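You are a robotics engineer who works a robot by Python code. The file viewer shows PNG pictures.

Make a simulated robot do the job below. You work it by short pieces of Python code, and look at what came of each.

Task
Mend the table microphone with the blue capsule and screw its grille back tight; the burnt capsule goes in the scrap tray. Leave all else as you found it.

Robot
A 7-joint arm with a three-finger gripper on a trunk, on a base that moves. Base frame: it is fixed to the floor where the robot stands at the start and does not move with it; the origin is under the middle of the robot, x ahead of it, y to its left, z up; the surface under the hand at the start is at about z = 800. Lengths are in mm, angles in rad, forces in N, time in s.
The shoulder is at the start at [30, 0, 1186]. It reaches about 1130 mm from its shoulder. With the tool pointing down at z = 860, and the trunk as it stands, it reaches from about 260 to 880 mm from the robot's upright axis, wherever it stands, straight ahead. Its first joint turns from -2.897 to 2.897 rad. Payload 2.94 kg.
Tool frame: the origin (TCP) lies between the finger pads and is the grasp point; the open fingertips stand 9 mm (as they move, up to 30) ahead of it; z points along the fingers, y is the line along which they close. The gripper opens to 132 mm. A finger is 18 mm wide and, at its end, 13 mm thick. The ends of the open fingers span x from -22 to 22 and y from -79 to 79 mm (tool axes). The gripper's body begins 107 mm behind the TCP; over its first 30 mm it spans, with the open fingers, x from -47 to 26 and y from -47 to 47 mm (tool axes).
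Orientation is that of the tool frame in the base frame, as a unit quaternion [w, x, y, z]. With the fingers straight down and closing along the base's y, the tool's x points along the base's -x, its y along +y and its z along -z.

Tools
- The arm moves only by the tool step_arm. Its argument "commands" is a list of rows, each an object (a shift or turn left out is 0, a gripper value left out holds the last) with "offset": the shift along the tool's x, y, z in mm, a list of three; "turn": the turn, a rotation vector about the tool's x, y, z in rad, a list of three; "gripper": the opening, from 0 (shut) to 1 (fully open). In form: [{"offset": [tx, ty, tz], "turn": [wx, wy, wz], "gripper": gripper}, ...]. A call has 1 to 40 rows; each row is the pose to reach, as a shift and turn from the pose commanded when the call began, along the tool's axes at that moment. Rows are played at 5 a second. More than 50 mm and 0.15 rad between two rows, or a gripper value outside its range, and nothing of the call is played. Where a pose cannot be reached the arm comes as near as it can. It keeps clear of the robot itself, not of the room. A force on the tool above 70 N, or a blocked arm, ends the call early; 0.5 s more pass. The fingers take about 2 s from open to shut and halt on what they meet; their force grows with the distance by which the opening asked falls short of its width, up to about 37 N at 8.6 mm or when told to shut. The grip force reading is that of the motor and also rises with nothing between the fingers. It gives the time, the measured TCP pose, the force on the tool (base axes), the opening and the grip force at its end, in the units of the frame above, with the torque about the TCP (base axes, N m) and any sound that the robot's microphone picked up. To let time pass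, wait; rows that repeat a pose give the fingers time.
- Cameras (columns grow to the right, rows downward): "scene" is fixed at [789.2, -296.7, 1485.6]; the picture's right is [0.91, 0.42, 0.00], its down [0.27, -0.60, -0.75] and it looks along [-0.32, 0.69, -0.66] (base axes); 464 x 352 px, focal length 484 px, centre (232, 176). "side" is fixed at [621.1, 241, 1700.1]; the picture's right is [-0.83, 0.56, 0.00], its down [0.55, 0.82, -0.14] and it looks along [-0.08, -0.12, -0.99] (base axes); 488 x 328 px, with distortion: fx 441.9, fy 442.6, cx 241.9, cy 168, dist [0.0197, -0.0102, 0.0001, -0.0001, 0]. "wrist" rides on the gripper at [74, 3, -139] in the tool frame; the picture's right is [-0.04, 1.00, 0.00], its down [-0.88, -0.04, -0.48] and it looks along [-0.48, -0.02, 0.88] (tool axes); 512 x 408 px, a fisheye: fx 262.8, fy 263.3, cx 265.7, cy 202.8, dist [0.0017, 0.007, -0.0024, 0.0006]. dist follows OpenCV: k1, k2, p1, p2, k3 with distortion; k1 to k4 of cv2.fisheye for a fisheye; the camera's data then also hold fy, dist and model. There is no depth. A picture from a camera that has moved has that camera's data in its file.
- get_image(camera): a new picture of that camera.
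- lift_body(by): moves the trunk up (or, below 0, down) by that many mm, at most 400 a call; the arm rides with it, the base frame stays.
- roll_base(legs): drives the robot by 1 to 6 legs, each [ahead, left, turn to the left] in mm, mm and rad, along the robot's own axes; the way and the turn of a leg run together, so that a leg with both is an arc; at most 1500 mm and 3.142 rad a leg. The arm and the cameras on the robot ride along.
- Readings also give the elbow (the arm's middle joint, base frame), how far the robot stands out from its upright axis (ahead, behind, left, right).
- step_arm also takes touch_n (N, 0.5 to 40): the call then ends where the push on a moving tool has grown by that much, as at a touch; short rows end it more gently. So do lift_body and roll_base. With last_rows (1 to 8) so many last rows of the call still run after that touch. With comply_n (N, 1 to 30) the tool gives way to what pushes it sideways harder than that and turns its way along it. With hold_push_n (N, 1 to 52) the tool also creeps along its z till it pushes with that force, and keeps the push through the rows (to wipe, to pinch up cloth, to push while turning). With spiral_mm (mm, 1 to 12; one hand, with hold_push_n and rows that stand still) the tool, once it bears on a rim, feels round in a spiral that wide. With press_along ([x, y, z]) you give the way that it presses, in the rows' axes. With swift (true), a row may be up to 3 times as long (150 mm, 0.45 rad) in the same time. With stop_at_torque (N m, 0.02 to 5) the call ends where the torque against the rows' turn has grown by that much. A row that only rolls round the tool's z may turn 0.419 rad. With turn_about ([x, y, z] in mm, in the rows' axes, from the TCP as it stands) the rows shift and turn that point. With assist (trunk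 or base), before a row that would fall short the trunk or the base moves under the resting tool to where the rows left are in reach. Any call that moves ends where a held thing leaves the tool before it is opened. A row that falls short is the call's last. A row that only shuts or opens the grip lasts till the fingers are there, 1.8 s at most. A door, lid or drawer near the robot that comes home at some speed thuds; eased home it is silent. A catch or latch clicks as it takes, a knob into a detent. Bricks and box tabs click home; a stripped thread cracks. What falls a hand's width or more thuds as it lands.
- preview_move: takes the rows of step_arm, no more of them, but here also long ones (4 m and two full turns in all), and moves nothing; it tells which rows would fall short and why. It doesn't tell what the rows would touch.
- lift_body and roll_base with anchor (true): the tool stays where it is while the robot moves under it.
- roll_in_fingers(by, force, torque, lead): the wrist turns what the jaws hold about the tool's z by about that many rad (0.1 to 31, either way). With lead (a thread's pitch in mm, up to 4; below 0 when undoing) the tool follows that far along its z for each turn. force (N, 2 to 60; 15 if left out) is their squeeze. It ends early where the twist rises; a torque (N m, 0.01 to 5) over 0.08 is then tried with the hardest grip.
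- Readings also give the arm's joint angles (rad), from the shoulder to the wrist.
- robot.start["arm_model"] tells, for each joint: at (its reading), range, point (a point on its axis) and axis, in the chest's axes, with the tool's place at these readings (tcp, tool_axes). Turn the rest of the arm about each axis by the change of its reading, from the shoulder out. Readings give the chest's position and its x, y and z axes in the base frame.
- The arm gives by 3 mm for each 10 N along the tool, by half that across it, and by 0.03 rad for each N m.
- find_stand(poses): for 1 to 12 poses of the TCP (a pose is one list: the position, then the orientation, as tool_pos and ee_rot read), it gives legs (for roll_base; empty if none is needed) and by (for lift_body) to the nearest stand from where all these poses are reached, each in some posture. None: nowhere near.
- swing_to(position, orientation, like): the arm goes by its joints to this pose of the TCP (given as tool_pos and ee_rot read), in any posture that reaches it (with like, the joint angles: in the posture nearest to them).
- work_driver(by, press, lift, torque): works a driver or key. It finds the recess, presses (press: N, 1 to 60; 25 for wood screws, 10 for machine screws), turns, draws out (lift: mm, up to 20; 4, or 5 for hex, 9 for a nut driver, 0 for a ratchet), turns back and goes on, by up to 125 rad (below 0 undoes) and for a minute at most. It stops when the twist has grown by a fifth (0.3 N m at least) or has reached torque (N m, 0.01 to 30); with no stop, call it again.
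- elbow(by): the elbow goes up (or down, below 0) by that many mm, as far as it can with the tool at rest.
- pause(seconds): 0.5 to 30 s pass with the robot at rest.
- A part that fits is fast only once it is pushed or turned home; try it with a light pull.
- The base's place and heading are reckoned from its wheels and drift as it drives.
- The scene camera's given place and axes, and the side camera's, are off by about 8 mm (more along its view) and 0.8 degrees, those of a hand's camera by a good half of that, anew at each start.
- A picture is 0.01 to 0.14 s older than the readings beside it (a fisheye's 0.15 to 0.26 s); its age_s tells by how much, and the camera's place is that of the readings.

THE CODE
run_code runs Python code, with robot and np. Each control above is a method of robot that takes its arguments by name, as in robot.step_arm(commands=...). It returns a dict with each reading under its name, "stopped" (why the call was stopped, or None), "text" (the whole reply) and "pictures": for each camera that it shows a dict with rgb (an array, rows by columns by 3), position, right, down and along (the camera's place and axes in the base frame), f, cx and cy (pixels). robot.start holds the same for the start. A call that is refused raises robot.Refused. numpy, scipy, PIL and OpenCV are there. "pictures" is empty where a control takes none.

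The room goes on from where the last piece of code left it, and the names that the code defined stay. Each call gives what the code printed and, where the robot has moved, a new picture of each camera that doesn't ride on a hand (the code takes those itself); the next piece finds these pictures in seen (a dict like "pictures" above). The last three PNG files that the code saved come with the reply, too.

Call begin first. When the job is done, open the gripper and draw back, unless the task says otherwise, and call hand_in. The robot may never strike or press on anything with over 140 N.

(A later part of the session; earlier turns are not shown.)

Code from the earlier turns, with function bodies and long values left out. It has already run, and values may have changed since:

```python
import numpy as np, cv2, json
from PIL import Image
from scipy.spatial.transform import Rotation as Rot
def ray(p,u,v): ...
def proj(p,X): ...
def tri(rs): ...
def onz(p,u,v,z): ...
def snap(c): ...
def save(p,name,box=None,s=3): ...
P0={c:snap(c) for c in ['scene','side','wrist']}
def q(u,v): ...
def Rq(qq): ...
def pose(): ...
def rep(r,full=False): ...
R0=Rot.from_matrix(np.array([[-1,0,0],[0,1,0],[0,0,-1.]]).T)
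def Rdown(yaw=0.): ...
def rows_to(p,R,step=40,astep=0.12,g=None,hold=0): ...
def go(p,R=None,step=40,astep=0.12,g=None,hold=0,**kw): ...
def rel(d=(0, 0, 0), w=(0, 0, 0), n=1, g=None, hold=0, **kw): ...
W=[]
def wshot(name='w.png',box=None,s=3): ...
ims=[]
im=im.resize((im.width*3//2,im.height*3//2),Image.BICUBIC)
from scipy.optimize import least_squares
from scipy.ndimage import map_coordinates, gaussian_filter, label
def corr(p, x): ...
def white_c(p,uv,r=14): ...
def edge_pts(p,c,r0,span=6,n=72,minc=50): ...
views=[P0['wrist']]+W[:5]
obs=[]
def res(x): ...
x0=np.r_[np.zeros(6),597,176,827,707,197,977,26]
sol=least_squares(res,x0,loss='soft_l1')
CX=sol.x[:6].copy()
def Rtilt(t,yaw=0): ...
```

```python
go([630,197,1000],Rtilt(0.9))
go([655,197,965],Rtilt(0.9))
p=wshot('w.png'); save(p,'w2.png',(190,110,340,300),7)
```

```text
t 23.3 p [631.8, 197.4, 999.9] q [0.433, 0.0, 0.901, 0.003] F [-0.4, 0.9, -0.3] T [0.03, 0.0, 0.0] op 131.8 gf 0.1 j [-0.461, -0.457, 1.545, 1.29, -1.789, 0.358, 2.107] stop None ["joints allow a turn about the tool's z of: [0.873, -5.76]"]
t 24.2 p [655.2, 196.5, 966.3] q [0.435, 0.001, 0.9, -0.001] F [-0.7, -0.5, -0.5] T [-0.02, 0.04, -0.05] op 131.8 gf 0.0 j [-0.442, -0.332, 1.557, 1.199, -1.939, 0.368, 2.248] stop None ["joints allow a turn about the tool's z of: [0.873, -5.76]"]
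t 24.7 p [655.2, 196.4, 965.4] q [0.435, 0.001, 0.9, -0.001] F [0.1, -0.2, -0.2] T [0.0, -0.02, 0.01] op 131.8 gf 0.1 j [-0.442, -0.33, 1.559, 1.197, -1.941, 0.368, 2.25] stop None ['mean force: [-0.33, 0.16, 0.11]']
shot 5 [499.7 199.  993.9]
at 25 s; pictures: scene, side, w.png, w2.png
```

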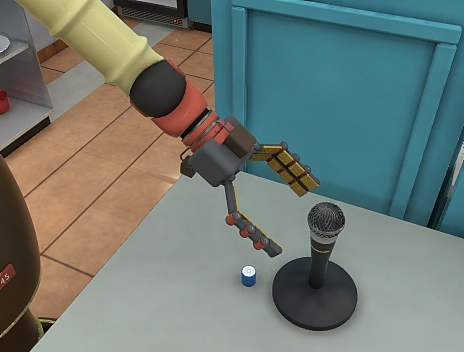

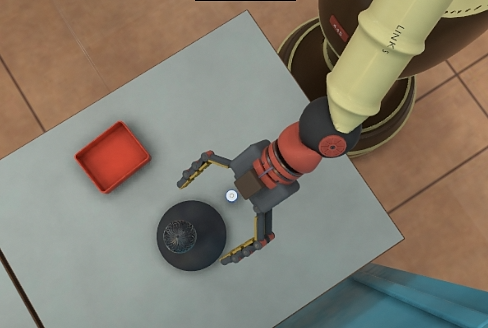

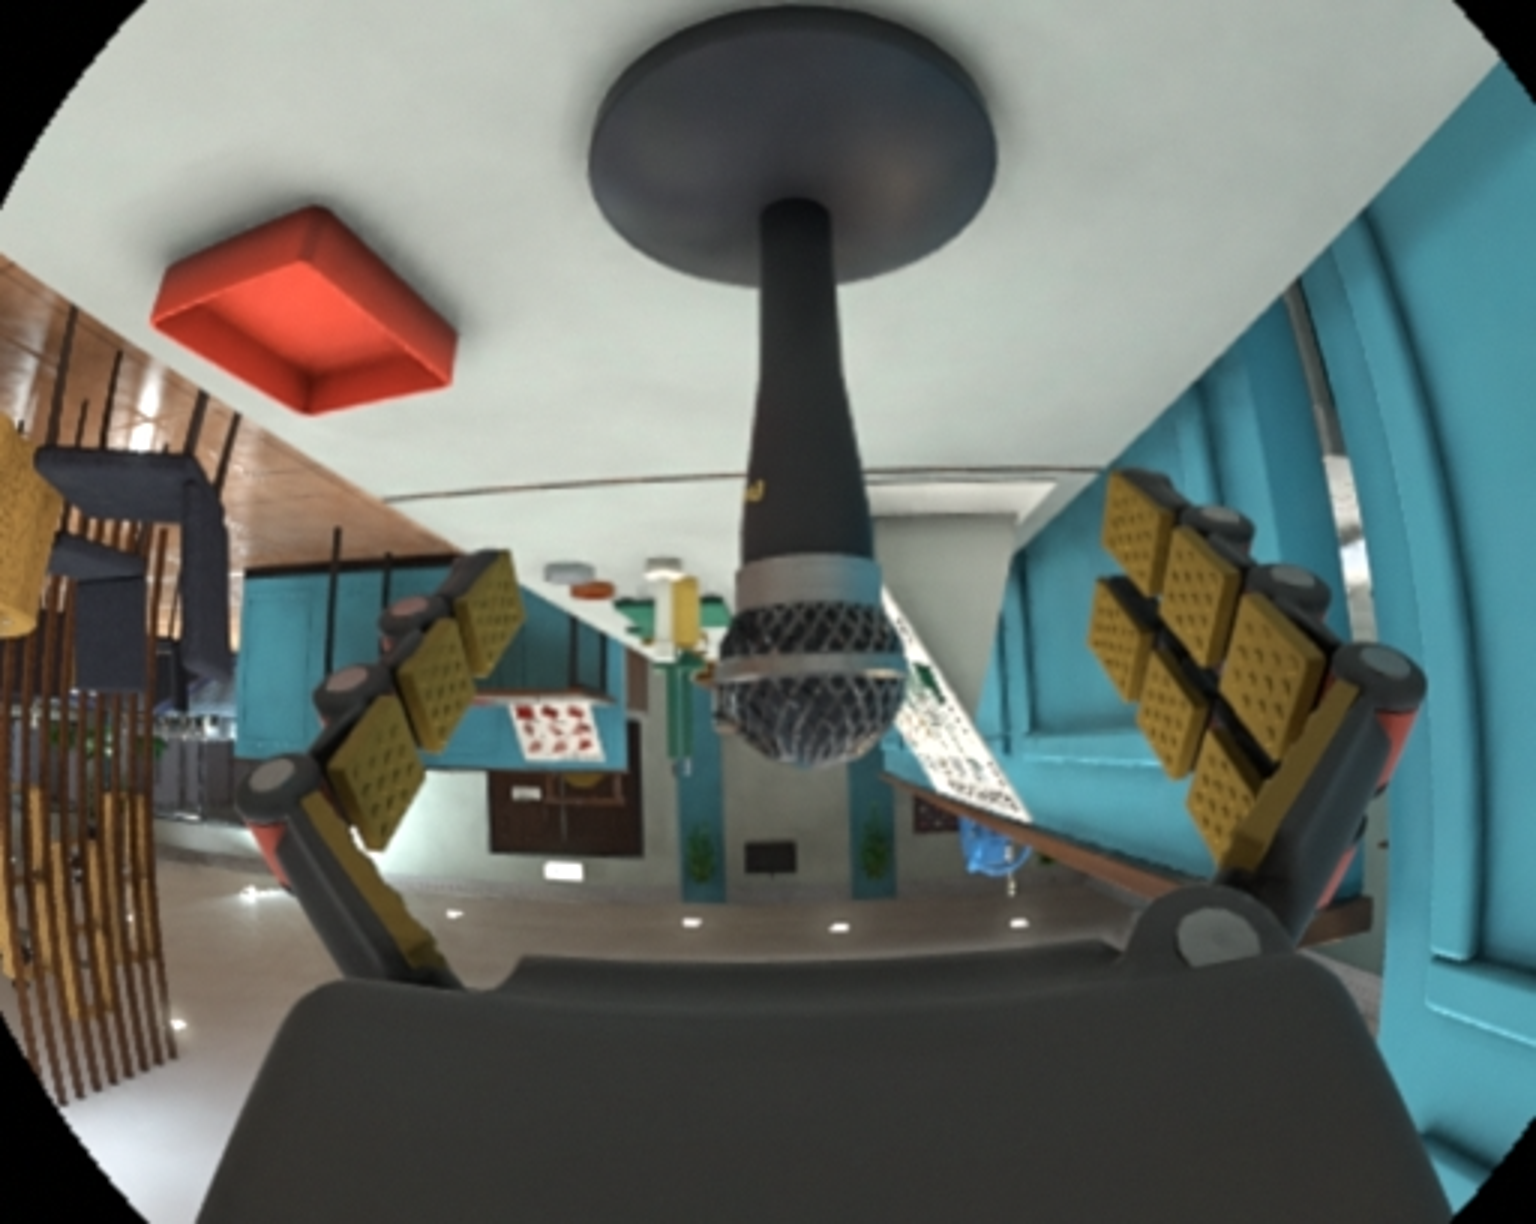

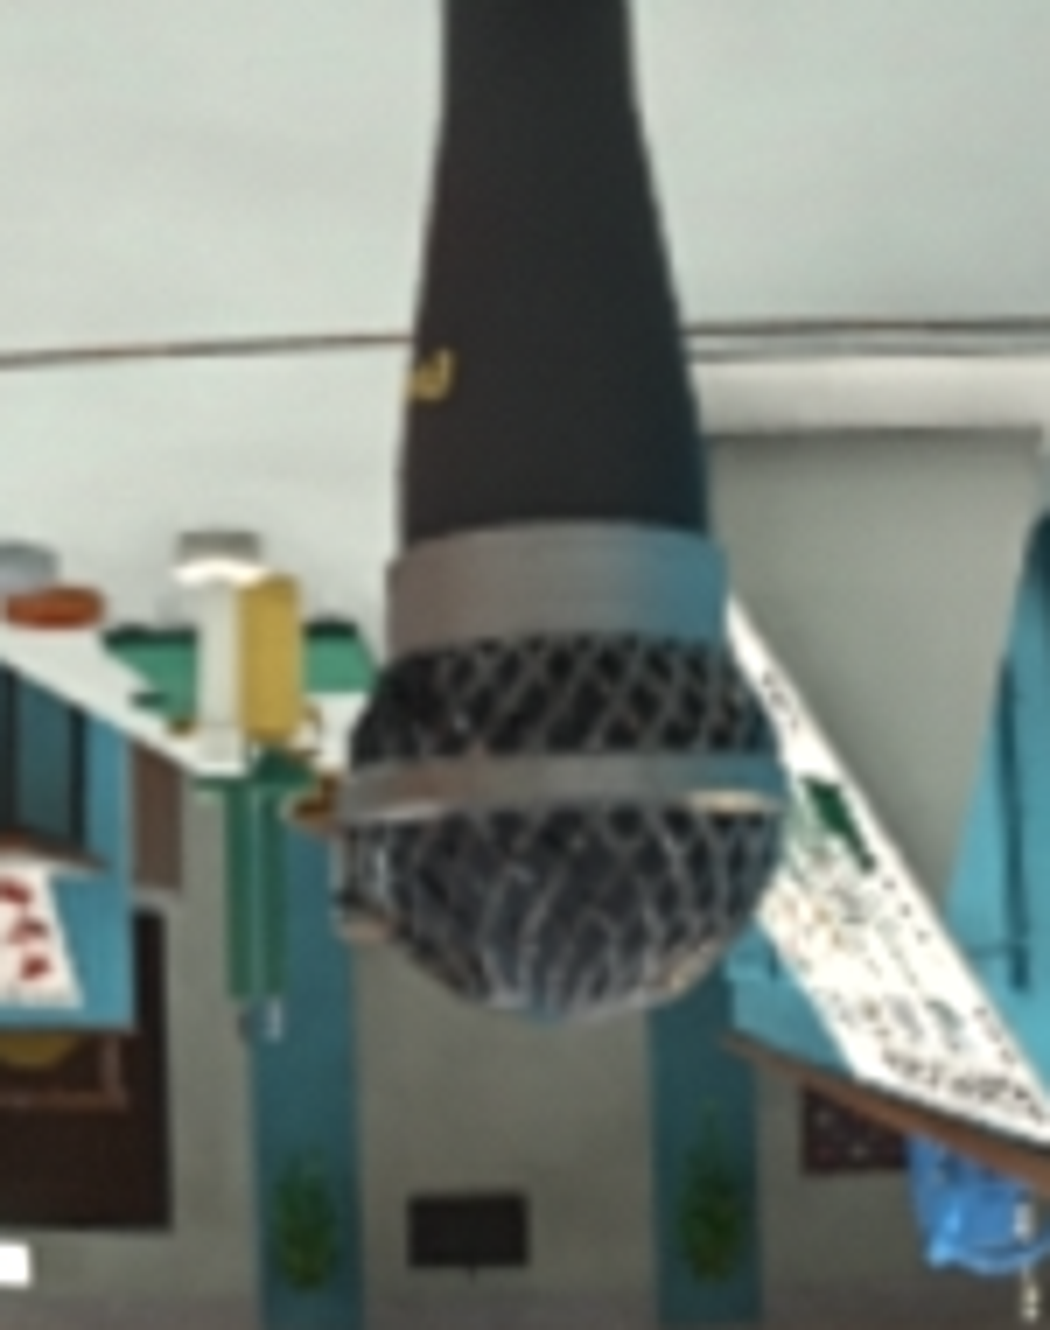

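```python
pc=corr(W[5],CX)
def onx(p,u,v,x):
    o,d=ray(p,u,v); return o+d*(x-o[0])/d[0]
def z2(u,v): return (190+(u+.5)/7-.5,110+(v+.5)/7-.5)
for n,uv,x in [('collar bot',(555,523),707-20),('collar top',(555,635),707-20),('band bot',(560,752),707-26),('band top',(560,795),707-26),('top',(560,1020),707),('cl',(388,600),707),('cr',(725,590),707),('bl',(338,805),707),('br',(790,795),707),('sl',(403,500),707),('sr',(707,500),707)]:
    print(n,np.round(onx(pc,*z2(*uv),x),1))
for n,uv,x in [('base front bot',(795,5),707-70),('base front top',(795,28),707-70),('base back',(740,283),707+67),('stem',(795,198),707-12)]:
    print(n,np.round(onx(pc,*q(*uv),x),1))
```

```text
collar bot [687.  196.  946.8]
collar top [687.  195.6 958.8]
band bot [681.  195.7 971.7]
band top [681.  195.6 976. ]
top [707.  194.4 999.1]
cl [707.  176.1 950.3]
cr [707.  215.2 950.6]
bl [707.  169.8 973.9]
br [707.  221.5 974.6]
sl [707.  178.1 938.4]
sr [707.  213.6 939.8]
base front bot [637.  198.9 806.5]
base front top [637.  198.5 817.3]
base back [774.  171.7 810.1]
stem [695.  196.2 830.9]
at 25 s; pictures: none, as the robot has not moved
```

```python
go([600,190,1020],Rtilt(0.9))
go([590,120,1040],Rdown(0))
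go([590,40,850],Rdown(0),g=52/132,hold=3)
p=wshot('w.png')
save(snap('scene'),'s.png',(0,150,300,352),4)
```

```text
t 26.2 p [600.7, 190.0, 1023.0] q [0.435, 0.0, 0.9, -0.001] F [0.9, -0.5, 0.0] T [0.0, -0.02, 0.03] op 131.8 gf 0.1 j [-0.485, -0.504, 1.452, 1.468, -1.861, 0.393, 2.197] stop None ["joints allow a turn about the tool's z of: [1.047, -5.76]"]
t 29.2 p [590.1, 119.5, 1036.6] q [0.001, -0.001, 1.0, -0.002] F [0.1, -0.2, 0.1] T [-0.01, 0.01, 0.0] op 131.8 gf 0.0 j [-0.211, 0.293, 0.387, 1.648, -0.003, 0.806, 0.213] stop None ["joints allow a turn about the tool's z of: [2.793, -3.142]"]
t 31.9 p [590.7, 42.3, 847.7] q [0.001, 0.0, 1.0, 0.004] F [0.1, -0.1, 0.8] T [-0.03, -0.02, -0.01] op 51.8 gf 0.2 j [-0.072, 0.52, 0.541, 1.593, 0.016, 0.478, 0.058] stop None ['mean force: [-0.01, -0.12, -0.33]', "joints allow a turn about the tool's z of: [2.793, -2.967]"]
t 32.4 p [590.6, 42.3, 847.7] q [0.001, 0.0, 1.0, 0.004] F [-0.7, -0.1, -0.4] T [0.02, 0.02, -0.01] op 51.8 gf 0.0 j [-0.072, 0.52, 0.541, 1.593, 0.016, 0.478, 0.058] stop None ['mean force: [0.31, -0.42, -0.19]']
shot 6 [516.9  44.9 988.1]
at 32 s; pictures: scene, side, w.png, s.png
```

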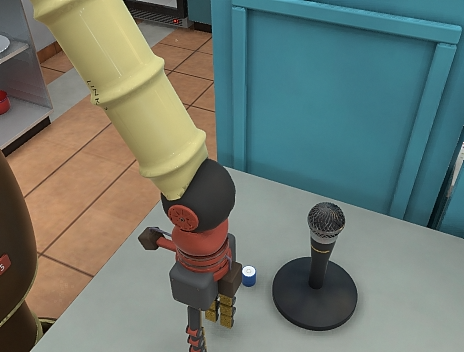

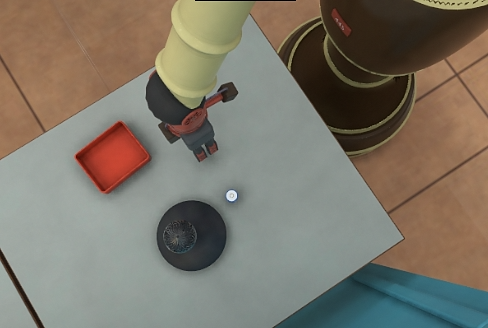

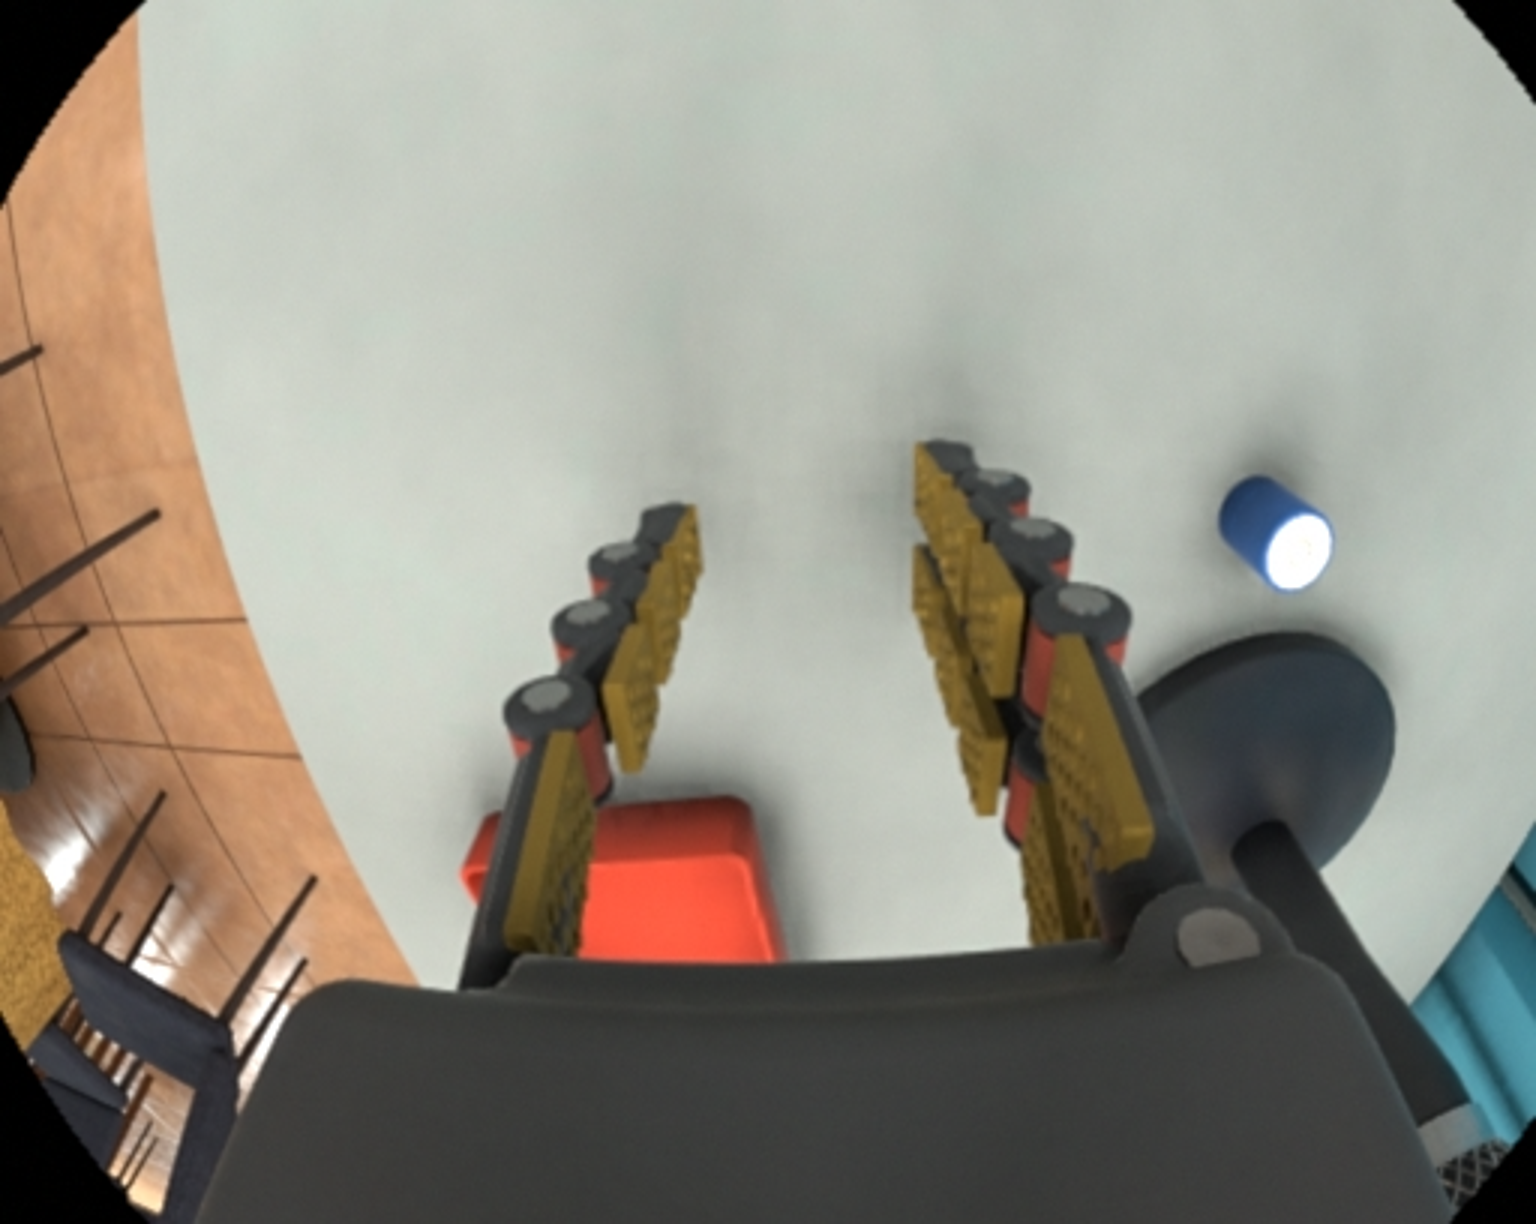

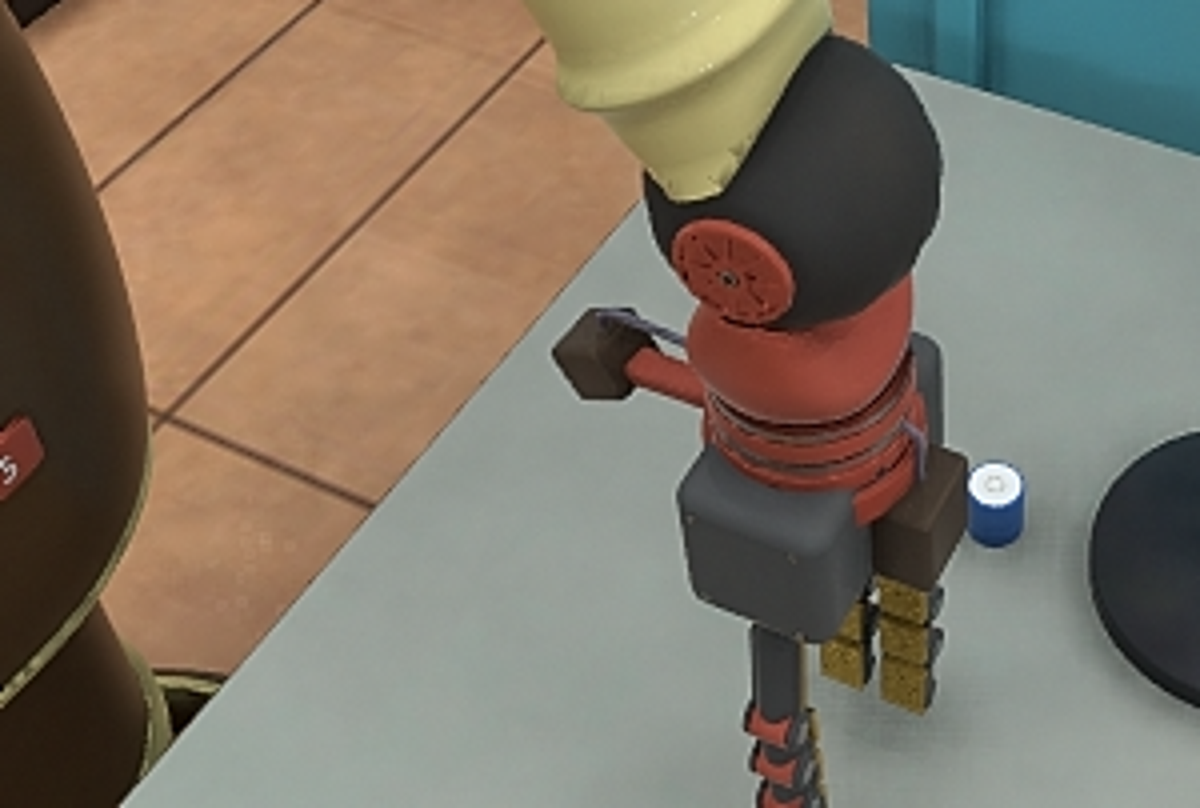

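```python
rel((0,0,-35),n=24,touch_n=3)
rel((0,0,12),n=1)
rel((0,0,0),g=22/132,hold=2)
rel((0,0,-20),n=20,touch_n=3)
p=wshot('w.png')
rel((0,0,20),n=1)
def tooluv(p,u,v,axis,val):
    o,d=ray(corr(p,CX),u,v); o=p['tR'].inv().apply(o-p['tp']); d=p['tR'].inv().apply(d)
    return o+d*(val-o[axis])/d[axis]
print('52',tooluv(W[6],*q(695,505),0,9),tooluv(W[6],*q(703,570),0,-9),tooluv(W[6],*q(916,444),0,22),tooluv(W[6],*q(914,548),0,-4))
print('132',tooluv(W[0],*q(510,550),0,9),tooluv(W[0],*q(525,612),0,-9),tooluv(W[0],*q(1110,472),0,22),tooluv(W[0],*q(1097,580),0,-4))
```

```text
t 36.2 p [589.2, 42.4, 829.3] q [0.0, 0.0, 1.0, 0.003] F [0.0, -0.2, -0.6] T [-0.03, 0.03, 0.0] op 51.8 gf 0.0 j [-0.07, 0.548, 0.555, 1.581, 0.016, 0.45, 0.056] stop stopped in row 16: the force on the tool changed by as much as was asked; the commanded pose now lies on the row's line, as far along as the tool got ["joints allow a turn about the tool's z of: [2.793, -2.967]", "stopped in row 16: the force on the tool changed by as much as was asked; the commanded pose now lies on the row's line, as far along as the tool got"]
t 36.8 p [588.8, 42.6, 840.7] q [0.001, 0.0, 1.0, 0.004] F [0.2, -0.4, -0.6] T [0.01, 0.01, -0.02] op 51.8 gf 0.3 j [-0.07, 0.529, 0.55, 1.592, 0.016, 0.464, 0.056] stop None ["joints allow a turn about the tool's z of: [2.793, -2.967]"]
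t 38.1 p [588.9, 40.9, 841.0] q [0.0, 0.0, 1.0, 0.003] F [0.5, 0.1, 0.3] T [-0.03, -0.04, -0.02] op 21.8 gf 0.0 j [-0.07, 0.529, 0.548, 1.59, 0.014, 0.468, 0.058] stop None ['mean force: [0.13, -0.28, -0.13]', "joints allow a turn about the tool's z of: [2.793, -2.967]"]
t 41.4 p [590.1, 40.9, 829.4] q [0.0, 0.0, 1.0, 0.003] F [-0.6, 0.0, 0.0] T [0.01, -0.03, -0.02] op 21.8 gf 0.1 j [-0.07, 0.55, 0.555, 1.58, 0.014, 0.452, 0.058] stop stopped in row 14: the force on the tool changed by as much as was asked; the commanded pose now lies on the row's line, as far along as the tool got ["joints allow a turn about the tool's z of: [2.793, -2.967]", "stopped in row 14: the force on the tool changed by as much as was asked; the commanded pose now lies on the row's line, as far along as the tool got"]
t 41.9 p [590.1, 40.9, 829.5] q [0.0, 0.0, 1.0, 0.003] F [-1.2, -0.4, 0.6] T [-0.01, -0.02, -0.01] op 21.8 gf 0.0 j [-0.07, 0.55, 0.555, 1.58, 0.014, 0.452, 0.058] stop None ['mean force: [0.11, -0.04, -0.51]']
shot 7 [515.4  45.2 969.1]
t 42.7 p [589.2, 41.8, 848.6] q [0.0, 0.0, 1.0, 0.003] F [-0.3, 1.1, 0.4] T [0.03, -0.01, 0.02] op 21.8 gf 0.2 j [-0.07, 0.515, 0.545, 1.597, 0.012, 0.478, 0.058] stop None ["joints allow a turn about the tool's z of: [2.793, -2.967]"]
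52 [  9.         -25.76701304  34.29216222] [ -9.         -25.78629732  35.85557943] [22.         26.69159562 33.81111326] [-4.         26.40558149 32.94321941]
132 [  9.         -66.07473252  12.69986896] [ -9.         -67.56352549  16.82359003] [22.         65.54194276 11.81011686] [-4.         65.75439398 12.16846817]
at 43 s; pictures: scene, side, w.png
```

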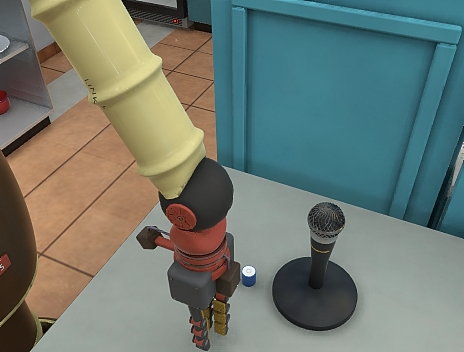

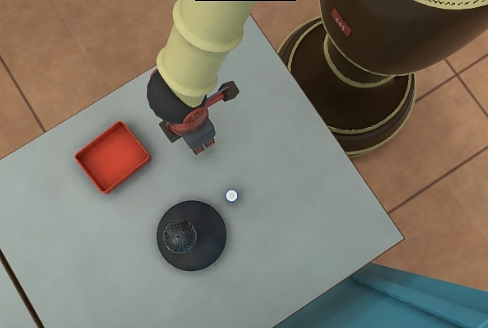

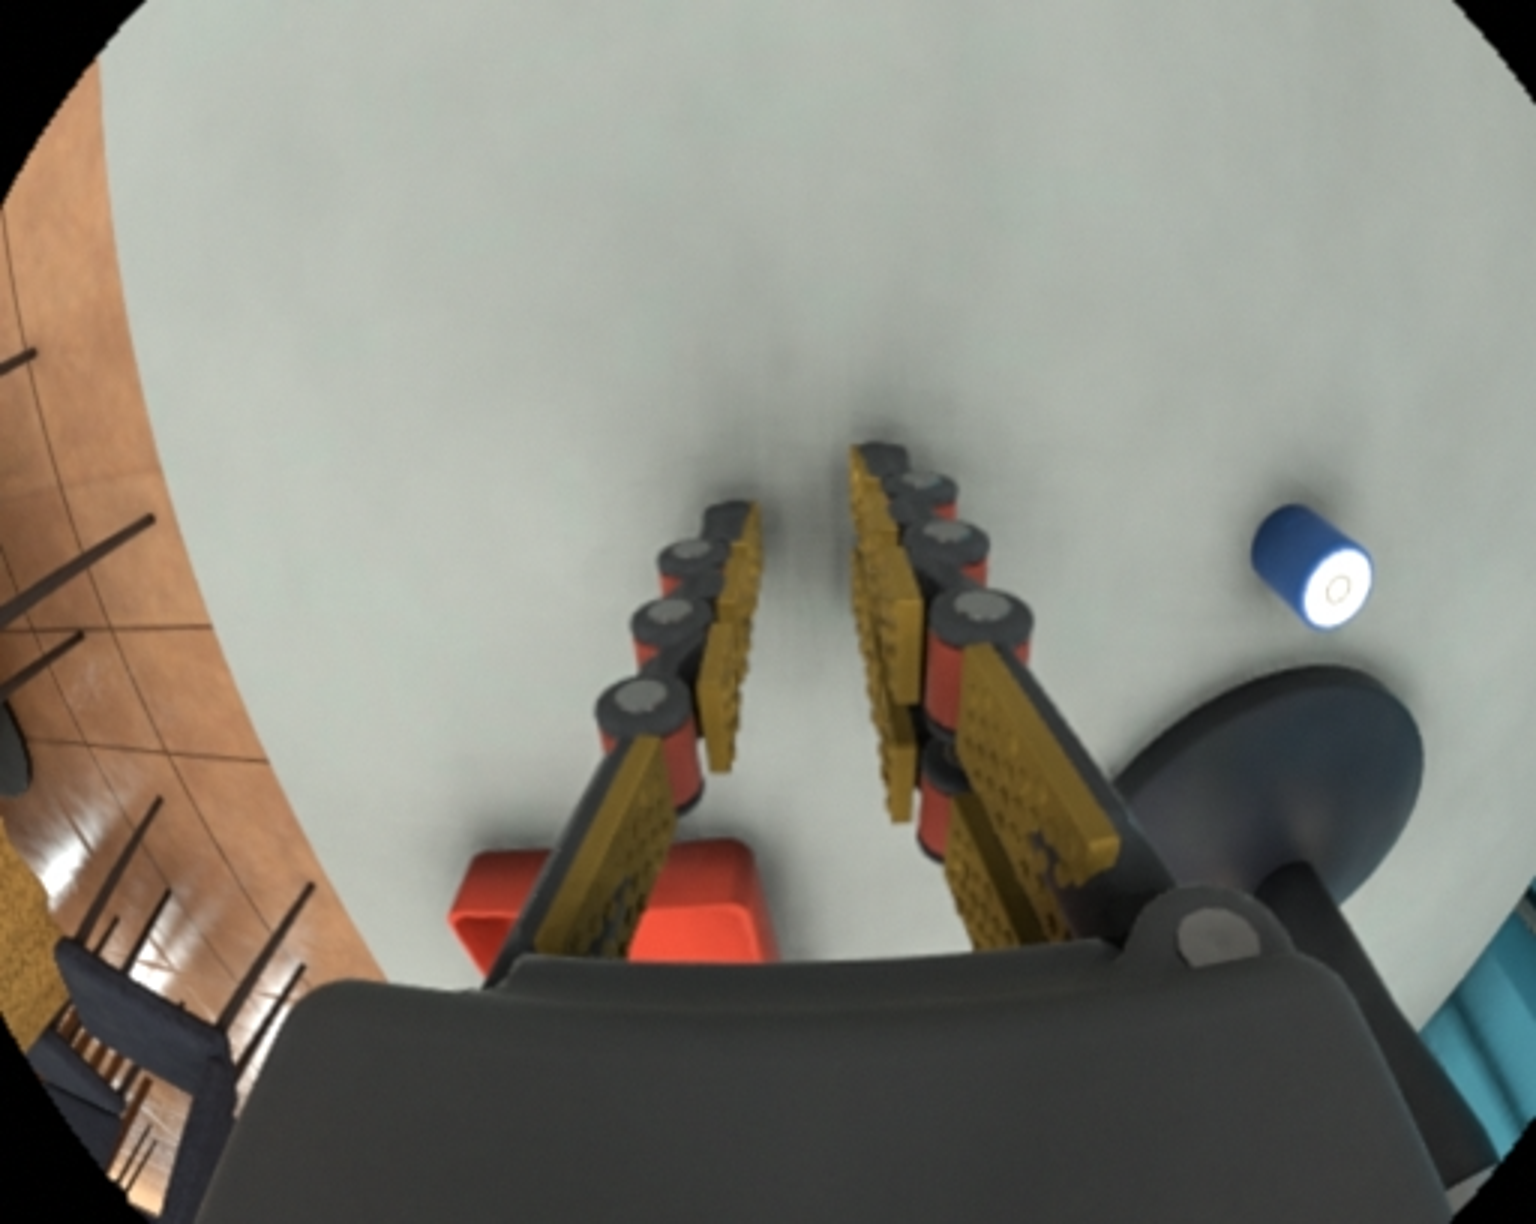

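```python
print(tri([ray(corr(W[7],CX),*q(1338,590)),ray(corr(W[6],CX),*q(1301,549))]+[ray(corr(p,CX),*c) for p,(c,e) in zip(views,obs)]))
go([600,60,1060],Rdown(0),g=76/132)
MIC=np.array([707.2,196.8])
go([*MIC,1060],Rdown(0))
go([*MIC,1035],Rdown(0),hold=2)
go([*MIC,993],Rdown(0),step=8,touch_n=4)
go([*MIC,993],Rdown(0),hold=2)
p=wshot('w.png'); save(snap('scene'),'s.png',(250,140,400,340),5)
```

```text
(array([596.48547119, 176.84486439, 819.68797746]), [0.9, 0.9, 0.1, 1.4, 0.6, 1.2, 0.3, 0.7])
t 45.1 p [599.5, 58.9, 1059.9] q [-0.002, 0.0, 1.0, -0.001] F [1.0, 0.3, -0.5] T [0.01, -0.01, 0.02] op 76.6 gf 0.1 j [-0.101, 0.265, 0.384, 1.63, 0.0, 0.86, 0.101] stop None ["joints allow a turn about the tool's z of: [2.793, -2.967]"]
t 47.4 p [709.6, 196.5, 1063.0] q [0.0, 0.0, 1.0, -0.001] F [-0.1, 0.5, -0.1] T [-0.02, 0.0, 0.02] op 76.6 gf 0.1 j [-0.281, 0.586, 0.264, 1.234, -0.002, 1.052, 0.283] stop None ["joints allow a turn about the tool's z of: [2.618, -3.142]"]
t 49.1 p [706.7, 198.1, 1035.7] q [0.001, 0.0, 1.0, 0.0] F [-0.8, 0.3, 0.5] T [0.02, 0.01, 0.0] op 76.6 gf 0.1 j [-0.284, 0.595, 0.288, 1.251, -0.002, 0.998, 0.284] stop None ['mean force: [-0.03, 0.02, -0.05]', "joints allow a turn about the tool's z of: [2.618, -3.142]"]
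t 51.2 p [705.2, 197.6, 990.5] q [0.0, 0.0, 1.0, 0.0] F [-0.1, 0.7, -0.9] T [0.0, 0.02, -0.01] op 76.6 gf 0.0 j [-0.283, 0.634, 0.319, 1.253, -0.002, 0.93, 0.284] stop None ["joints allow a turn about the tool's z of: [2.618, -3.142]"]
t 51.9 p [708.6, 196.3, 993.8] q [0.0, 0.0, 1.0, 0.0] F [-0.4, -0.1, 0.3] T [-0.02, 0.01, 0.03] op 76.6 gf 0.0 j [-0.281, 0.635, 0.316, 1.248, -0.002, 0.935, 0.283] stop None ['mean force: [-0.06, -0.46, 0.21]', "joints allow a turn about the tool's z of: [2.618, -3.142]"]
t 52.4 p [708.5, 196.4, 993.9] q [0.001, 0.0, 1.0, 0.0] F [0.2, 0.3, 0.5] T [0.01, 0.03, -0.02] op 76.6 gf 0.0 j [-0.281, 0.635, 0.316, 1.248, -0.002, 0.935, 0.283] stop None ['mean force: [-0.14, 0.45, -0.37]']
shot 8 [ 633.7  200.8 1133.2]
at 52 s; pictures: scene, side, w.png, s.png
```

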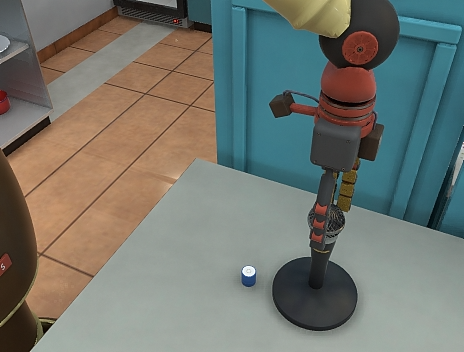

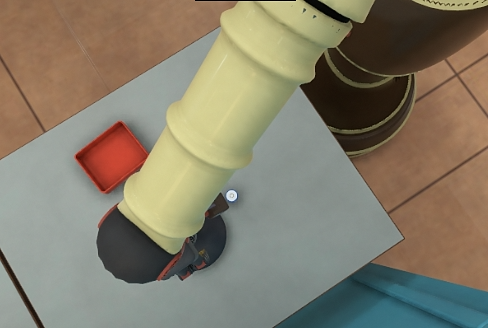

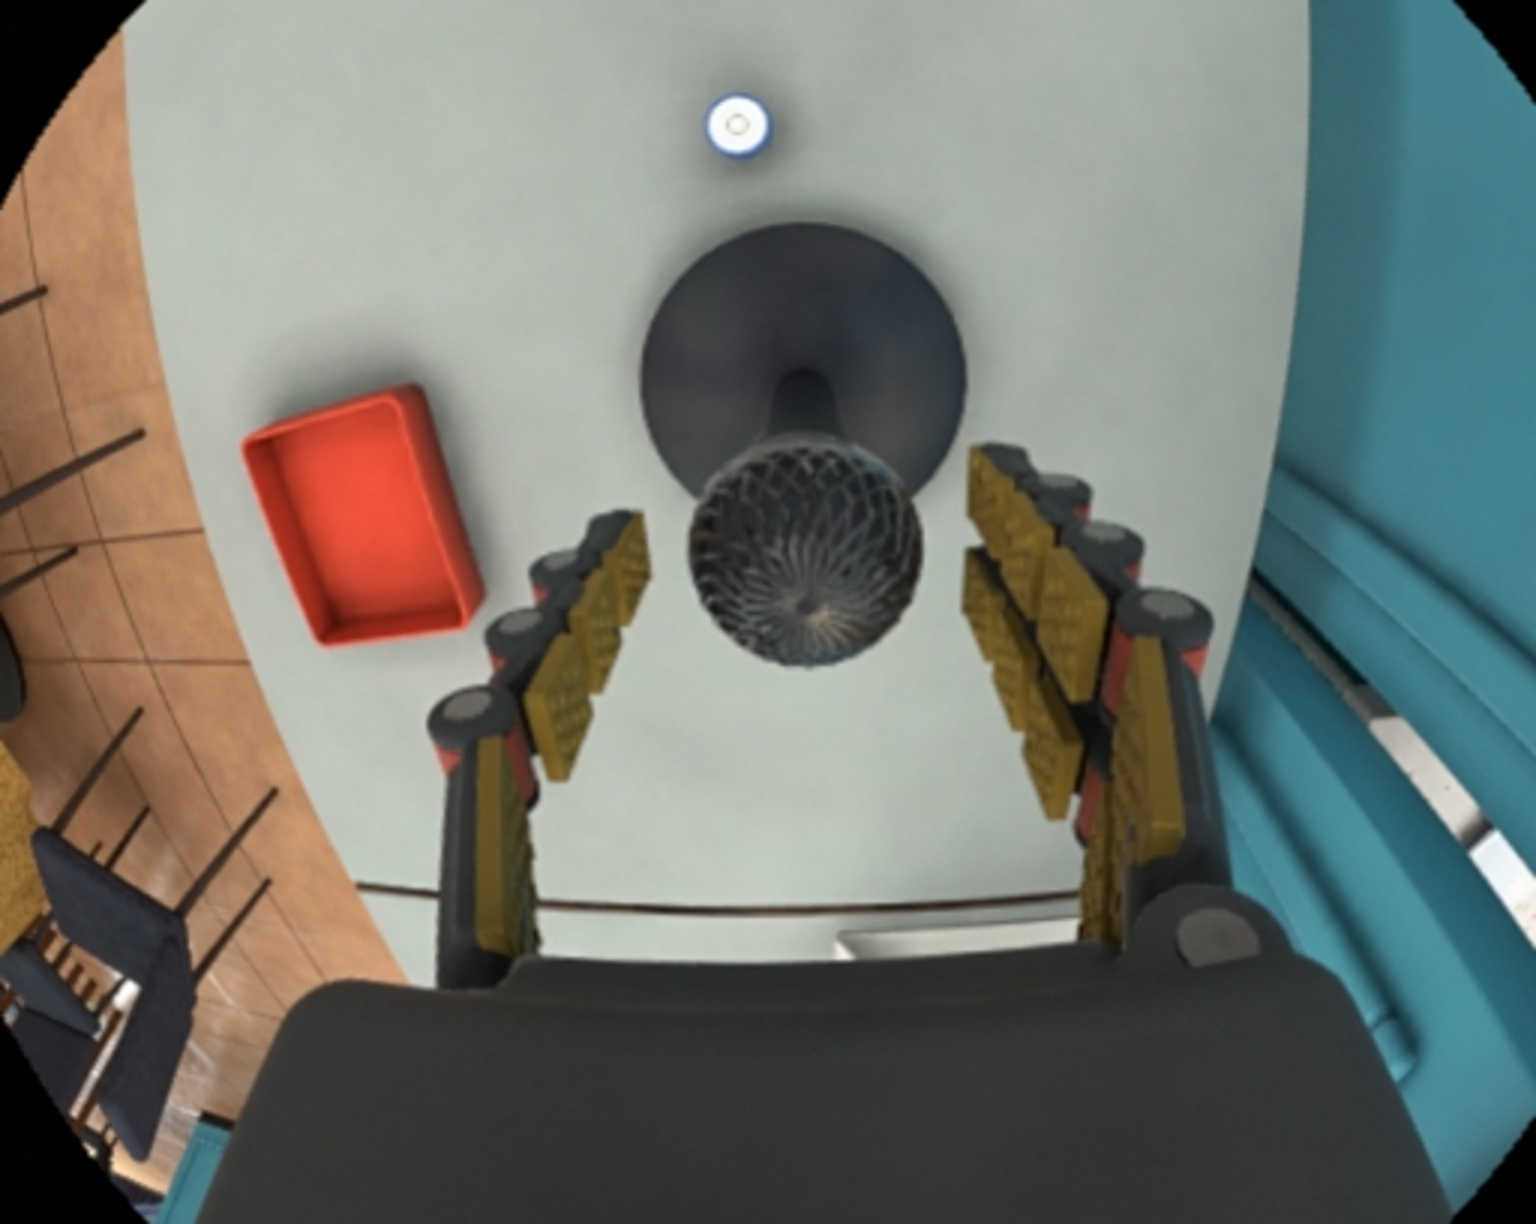

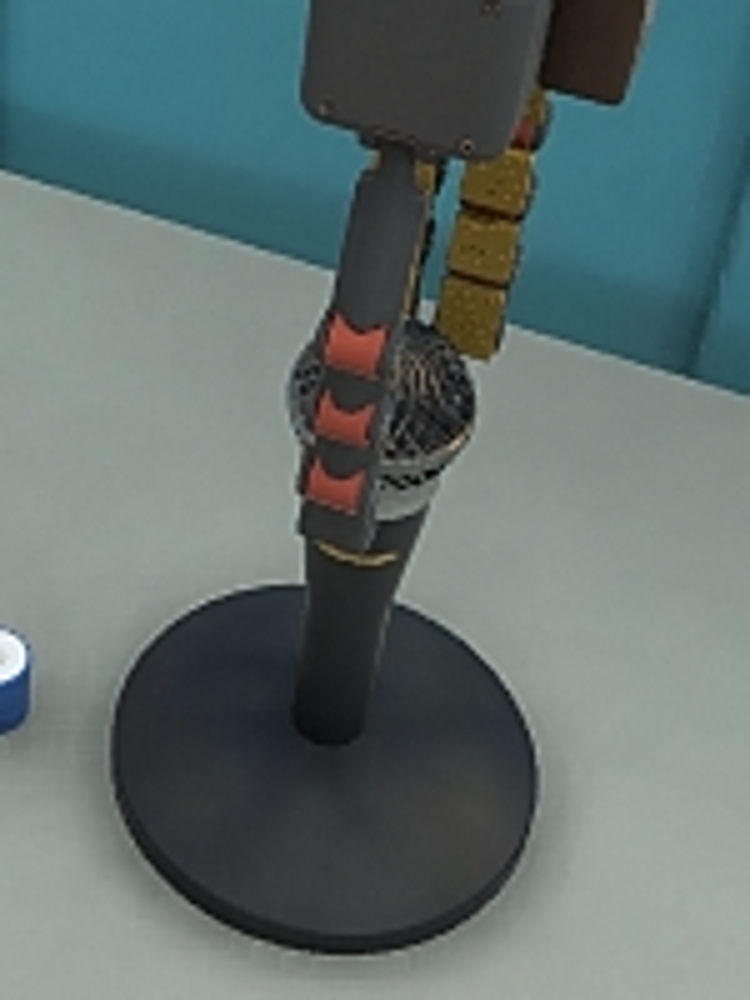

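```python
def ball_edges(p,guess):
    pc=corr(p,CX); bu=proj(pc,guess)[0]; d=np.linalg.norm(pc['position']-guess); rb=np.arcsin(26/d)*263
    return edge_pts(p,bu,rb,6)
for i in (6,7,8):
    p=W[i]; views.append(p)
    c,_=white_c(p,proj(corr(p,CX),[596.6,176.8,820])[0],r=16)
    obs.append((c,ball_edges(p,np.array([707.2,196.8,970])) if i==8 else np.zeros((0,2))))
fing=[(W[6],q(695,505),(9,-25.9,29.5)),(W[6],q(916,444),(22,25.9,29.5)),(W[6],q(914,548),(-4,25.9,29.5)),(W[6],q(703,570),(-9,-25.9,29.5)),
      (W[0],q(510,550),(9,-65.9,9)),(W[0],q(1110,472),(22,65.9,9)),(W[0],q(1097,580),(-4,65.9,9)),(W[0],q(525,612),(-9,-65.9,9))]
def res2(x):
    out=list(res(x))
    for p,uv,X in fing:
        out+=list((proj(corr(p,x),p['tp']+p['tR'].apply(X))[0]-uv)/1.0)
    return np.array(out)
sol=least_squares(res2,x0,loss='soft_l1'); print(np.round(sol.x,4)); print(np.round(np.sqrt(np.diag(np.linalg.inv(sol.jac.T@sol.jac))),3))
print(np.round(res2(sol.x)[-16:],1))
CX=sol.x[:6].copy(); CAP=sol.x[6:9].copy(); BALL=sol.x[9:12].copy()
def ball_fit(p,guess,zfix=None):
    e=ball_edges(p,guess); pc=corr(p,CX); rs=np.array([ray(pc,*uv)[1] for uv in e])
    def f(X):
        if zfix is not None: X=np.r_[X[:2],zfix]
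        D=X-pc['position'];L=np.linalg.norm(D); return (np.arccos(rs@D/L)-np.arcsin(sol.x[12]/L))*263
    s=least_squares(f,guess,loss='soft_l1',f_scale=0.5); X=s.x if zfix is None else np.r_[s.x[:2],zfix]
    return X,p['tR'].inv().apply(X-p['tp']),len(e)
print(ball_fit(W[8],BALL),ball_fit(W[8],BALL,BALL[2]))
```

```text
[ 1.065100e+00 -1.958900e+00 -3.395400e+00 -5.000000e-04 -4.500000e-03
  8.000000e-04  5.966425e+02  1.769674e+02  8.228925e+02  7.070614e+02
  1.969176e+02  9.736906e+02  2.616700e+01]
[0.384 0.393 0.763 0.002 0.001 0.002 0.347 0.343 0.941 0.19  0.152 0.895
 0.169]
[-0.2  0.2 -0.5 -0.2 -0.3 -0.4 -0.4  1.3  0.2 -0.5  0.7 -0.9  0.6 -0.7
  0.4  2.4]
(array([706.1179258 , 197.25830322, 974.65867036]), array([ 2.42055205,  0.85830322, 19.23652701]), 47) (array([706.74214056, 197.25070179, 973.69063247]), array([ 1.79827462,  0.85070179, 20.2058114 ]), 47)
at 52 s; pictures: none, as the robot has not moved
```

```python
rel((-1.7,0.7,-1),g=60/132,hold=2)
p=wshot('w.png'); print(ball_fit(p,BALL,BALL[2]))
rel(g=52/132,hold=2)
rel(g=47/132,hold=3)
p=wshot('w.png'); save(snap('scene'),'s.png',(250,140,400,340),5)
```

```text
t 53.4 p [707.2, 197.1, 991.6] q [0.0, 0.0, 1.0, -0.001] F [0.3, 0.9, 0.1] T [0.01, 0.0, 0.01] op 60.3 gf 0.0 j [-0.283, 0.632, 0.318, 1.251, -0.003, 0.932, 0.284] stop None ['mean force: [0.24, 0.28, -0.13]', "joints allow a turn about the tool's z of: [2.618, -3.142]"]
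t 53.9 p [707.1, 197.2, 991.7] q [0.0, 0.0, 1.0, -0.001] F [0.0, -0.6, -0.5] T [-0.01, 0.01, 0.01] op 60.3 gf 0.1 j [-0.283, 0.632, 0.318, 1.251, -0.003, 0.932, 0.284] stop None ['mean force: [0.07, 0.04, 0.01]']
shot 9 [ 632.3  201.4 1132.6]
(array([707.25326996, 196.89711901, 973.69063247]), array([-0.15326996, -0.26686168, 18.00993728]), 37)
t 55.0 p [707.4, 196.6, 991.9] q [0.001, 0.0, 1.0, -0.003] F [1.0, -2.3, 0.7] T [0.0, 0.01, 0.02] op 52.9 gf 0.9 j [-0.284, 0.634, 0.318, 1.25, -0.005, 0.935, 0.288] stop None ['mean force: [0.15, -1.03, 0.14]', "joints allow a turn about the tool's z of: [2.618, -3.142]"]
t 56.6 p [705.9, 195.5, 992.6] q [0.001, 0.0, 1.0, 0.0] F [-1.6, -5.3, 0.9] T [-0.09, 0.01, 0.02] op 51.8 gf 13.7 j [-0.281, 0.634, 0.318, 1.25, 0.0, 0.934, 0.281] stop None ['mean force: [-0.62, -3.84, 0.63]', "joints allow a turn about the tool's z of: [2.618, -3.142]"]
t 57.1 p [705.9, 195.5, 992.6] q [0.001, 0.0, 1.0, 0.0] F [-1.4, -4.2, 0.6] T [-0.11, 0.02, 0.04] op 51.8 gf 14.2 j [-0.281, 0.634, 0.318, 1.25, 0.0, 0.934, 0.281] stop None ['mean force: [-1.53, -4.97, 0.89]']
shot 10 [ 632.5  200.5 1132.9]
at 57 s; pictures: scene, side, w.png, s.png
```

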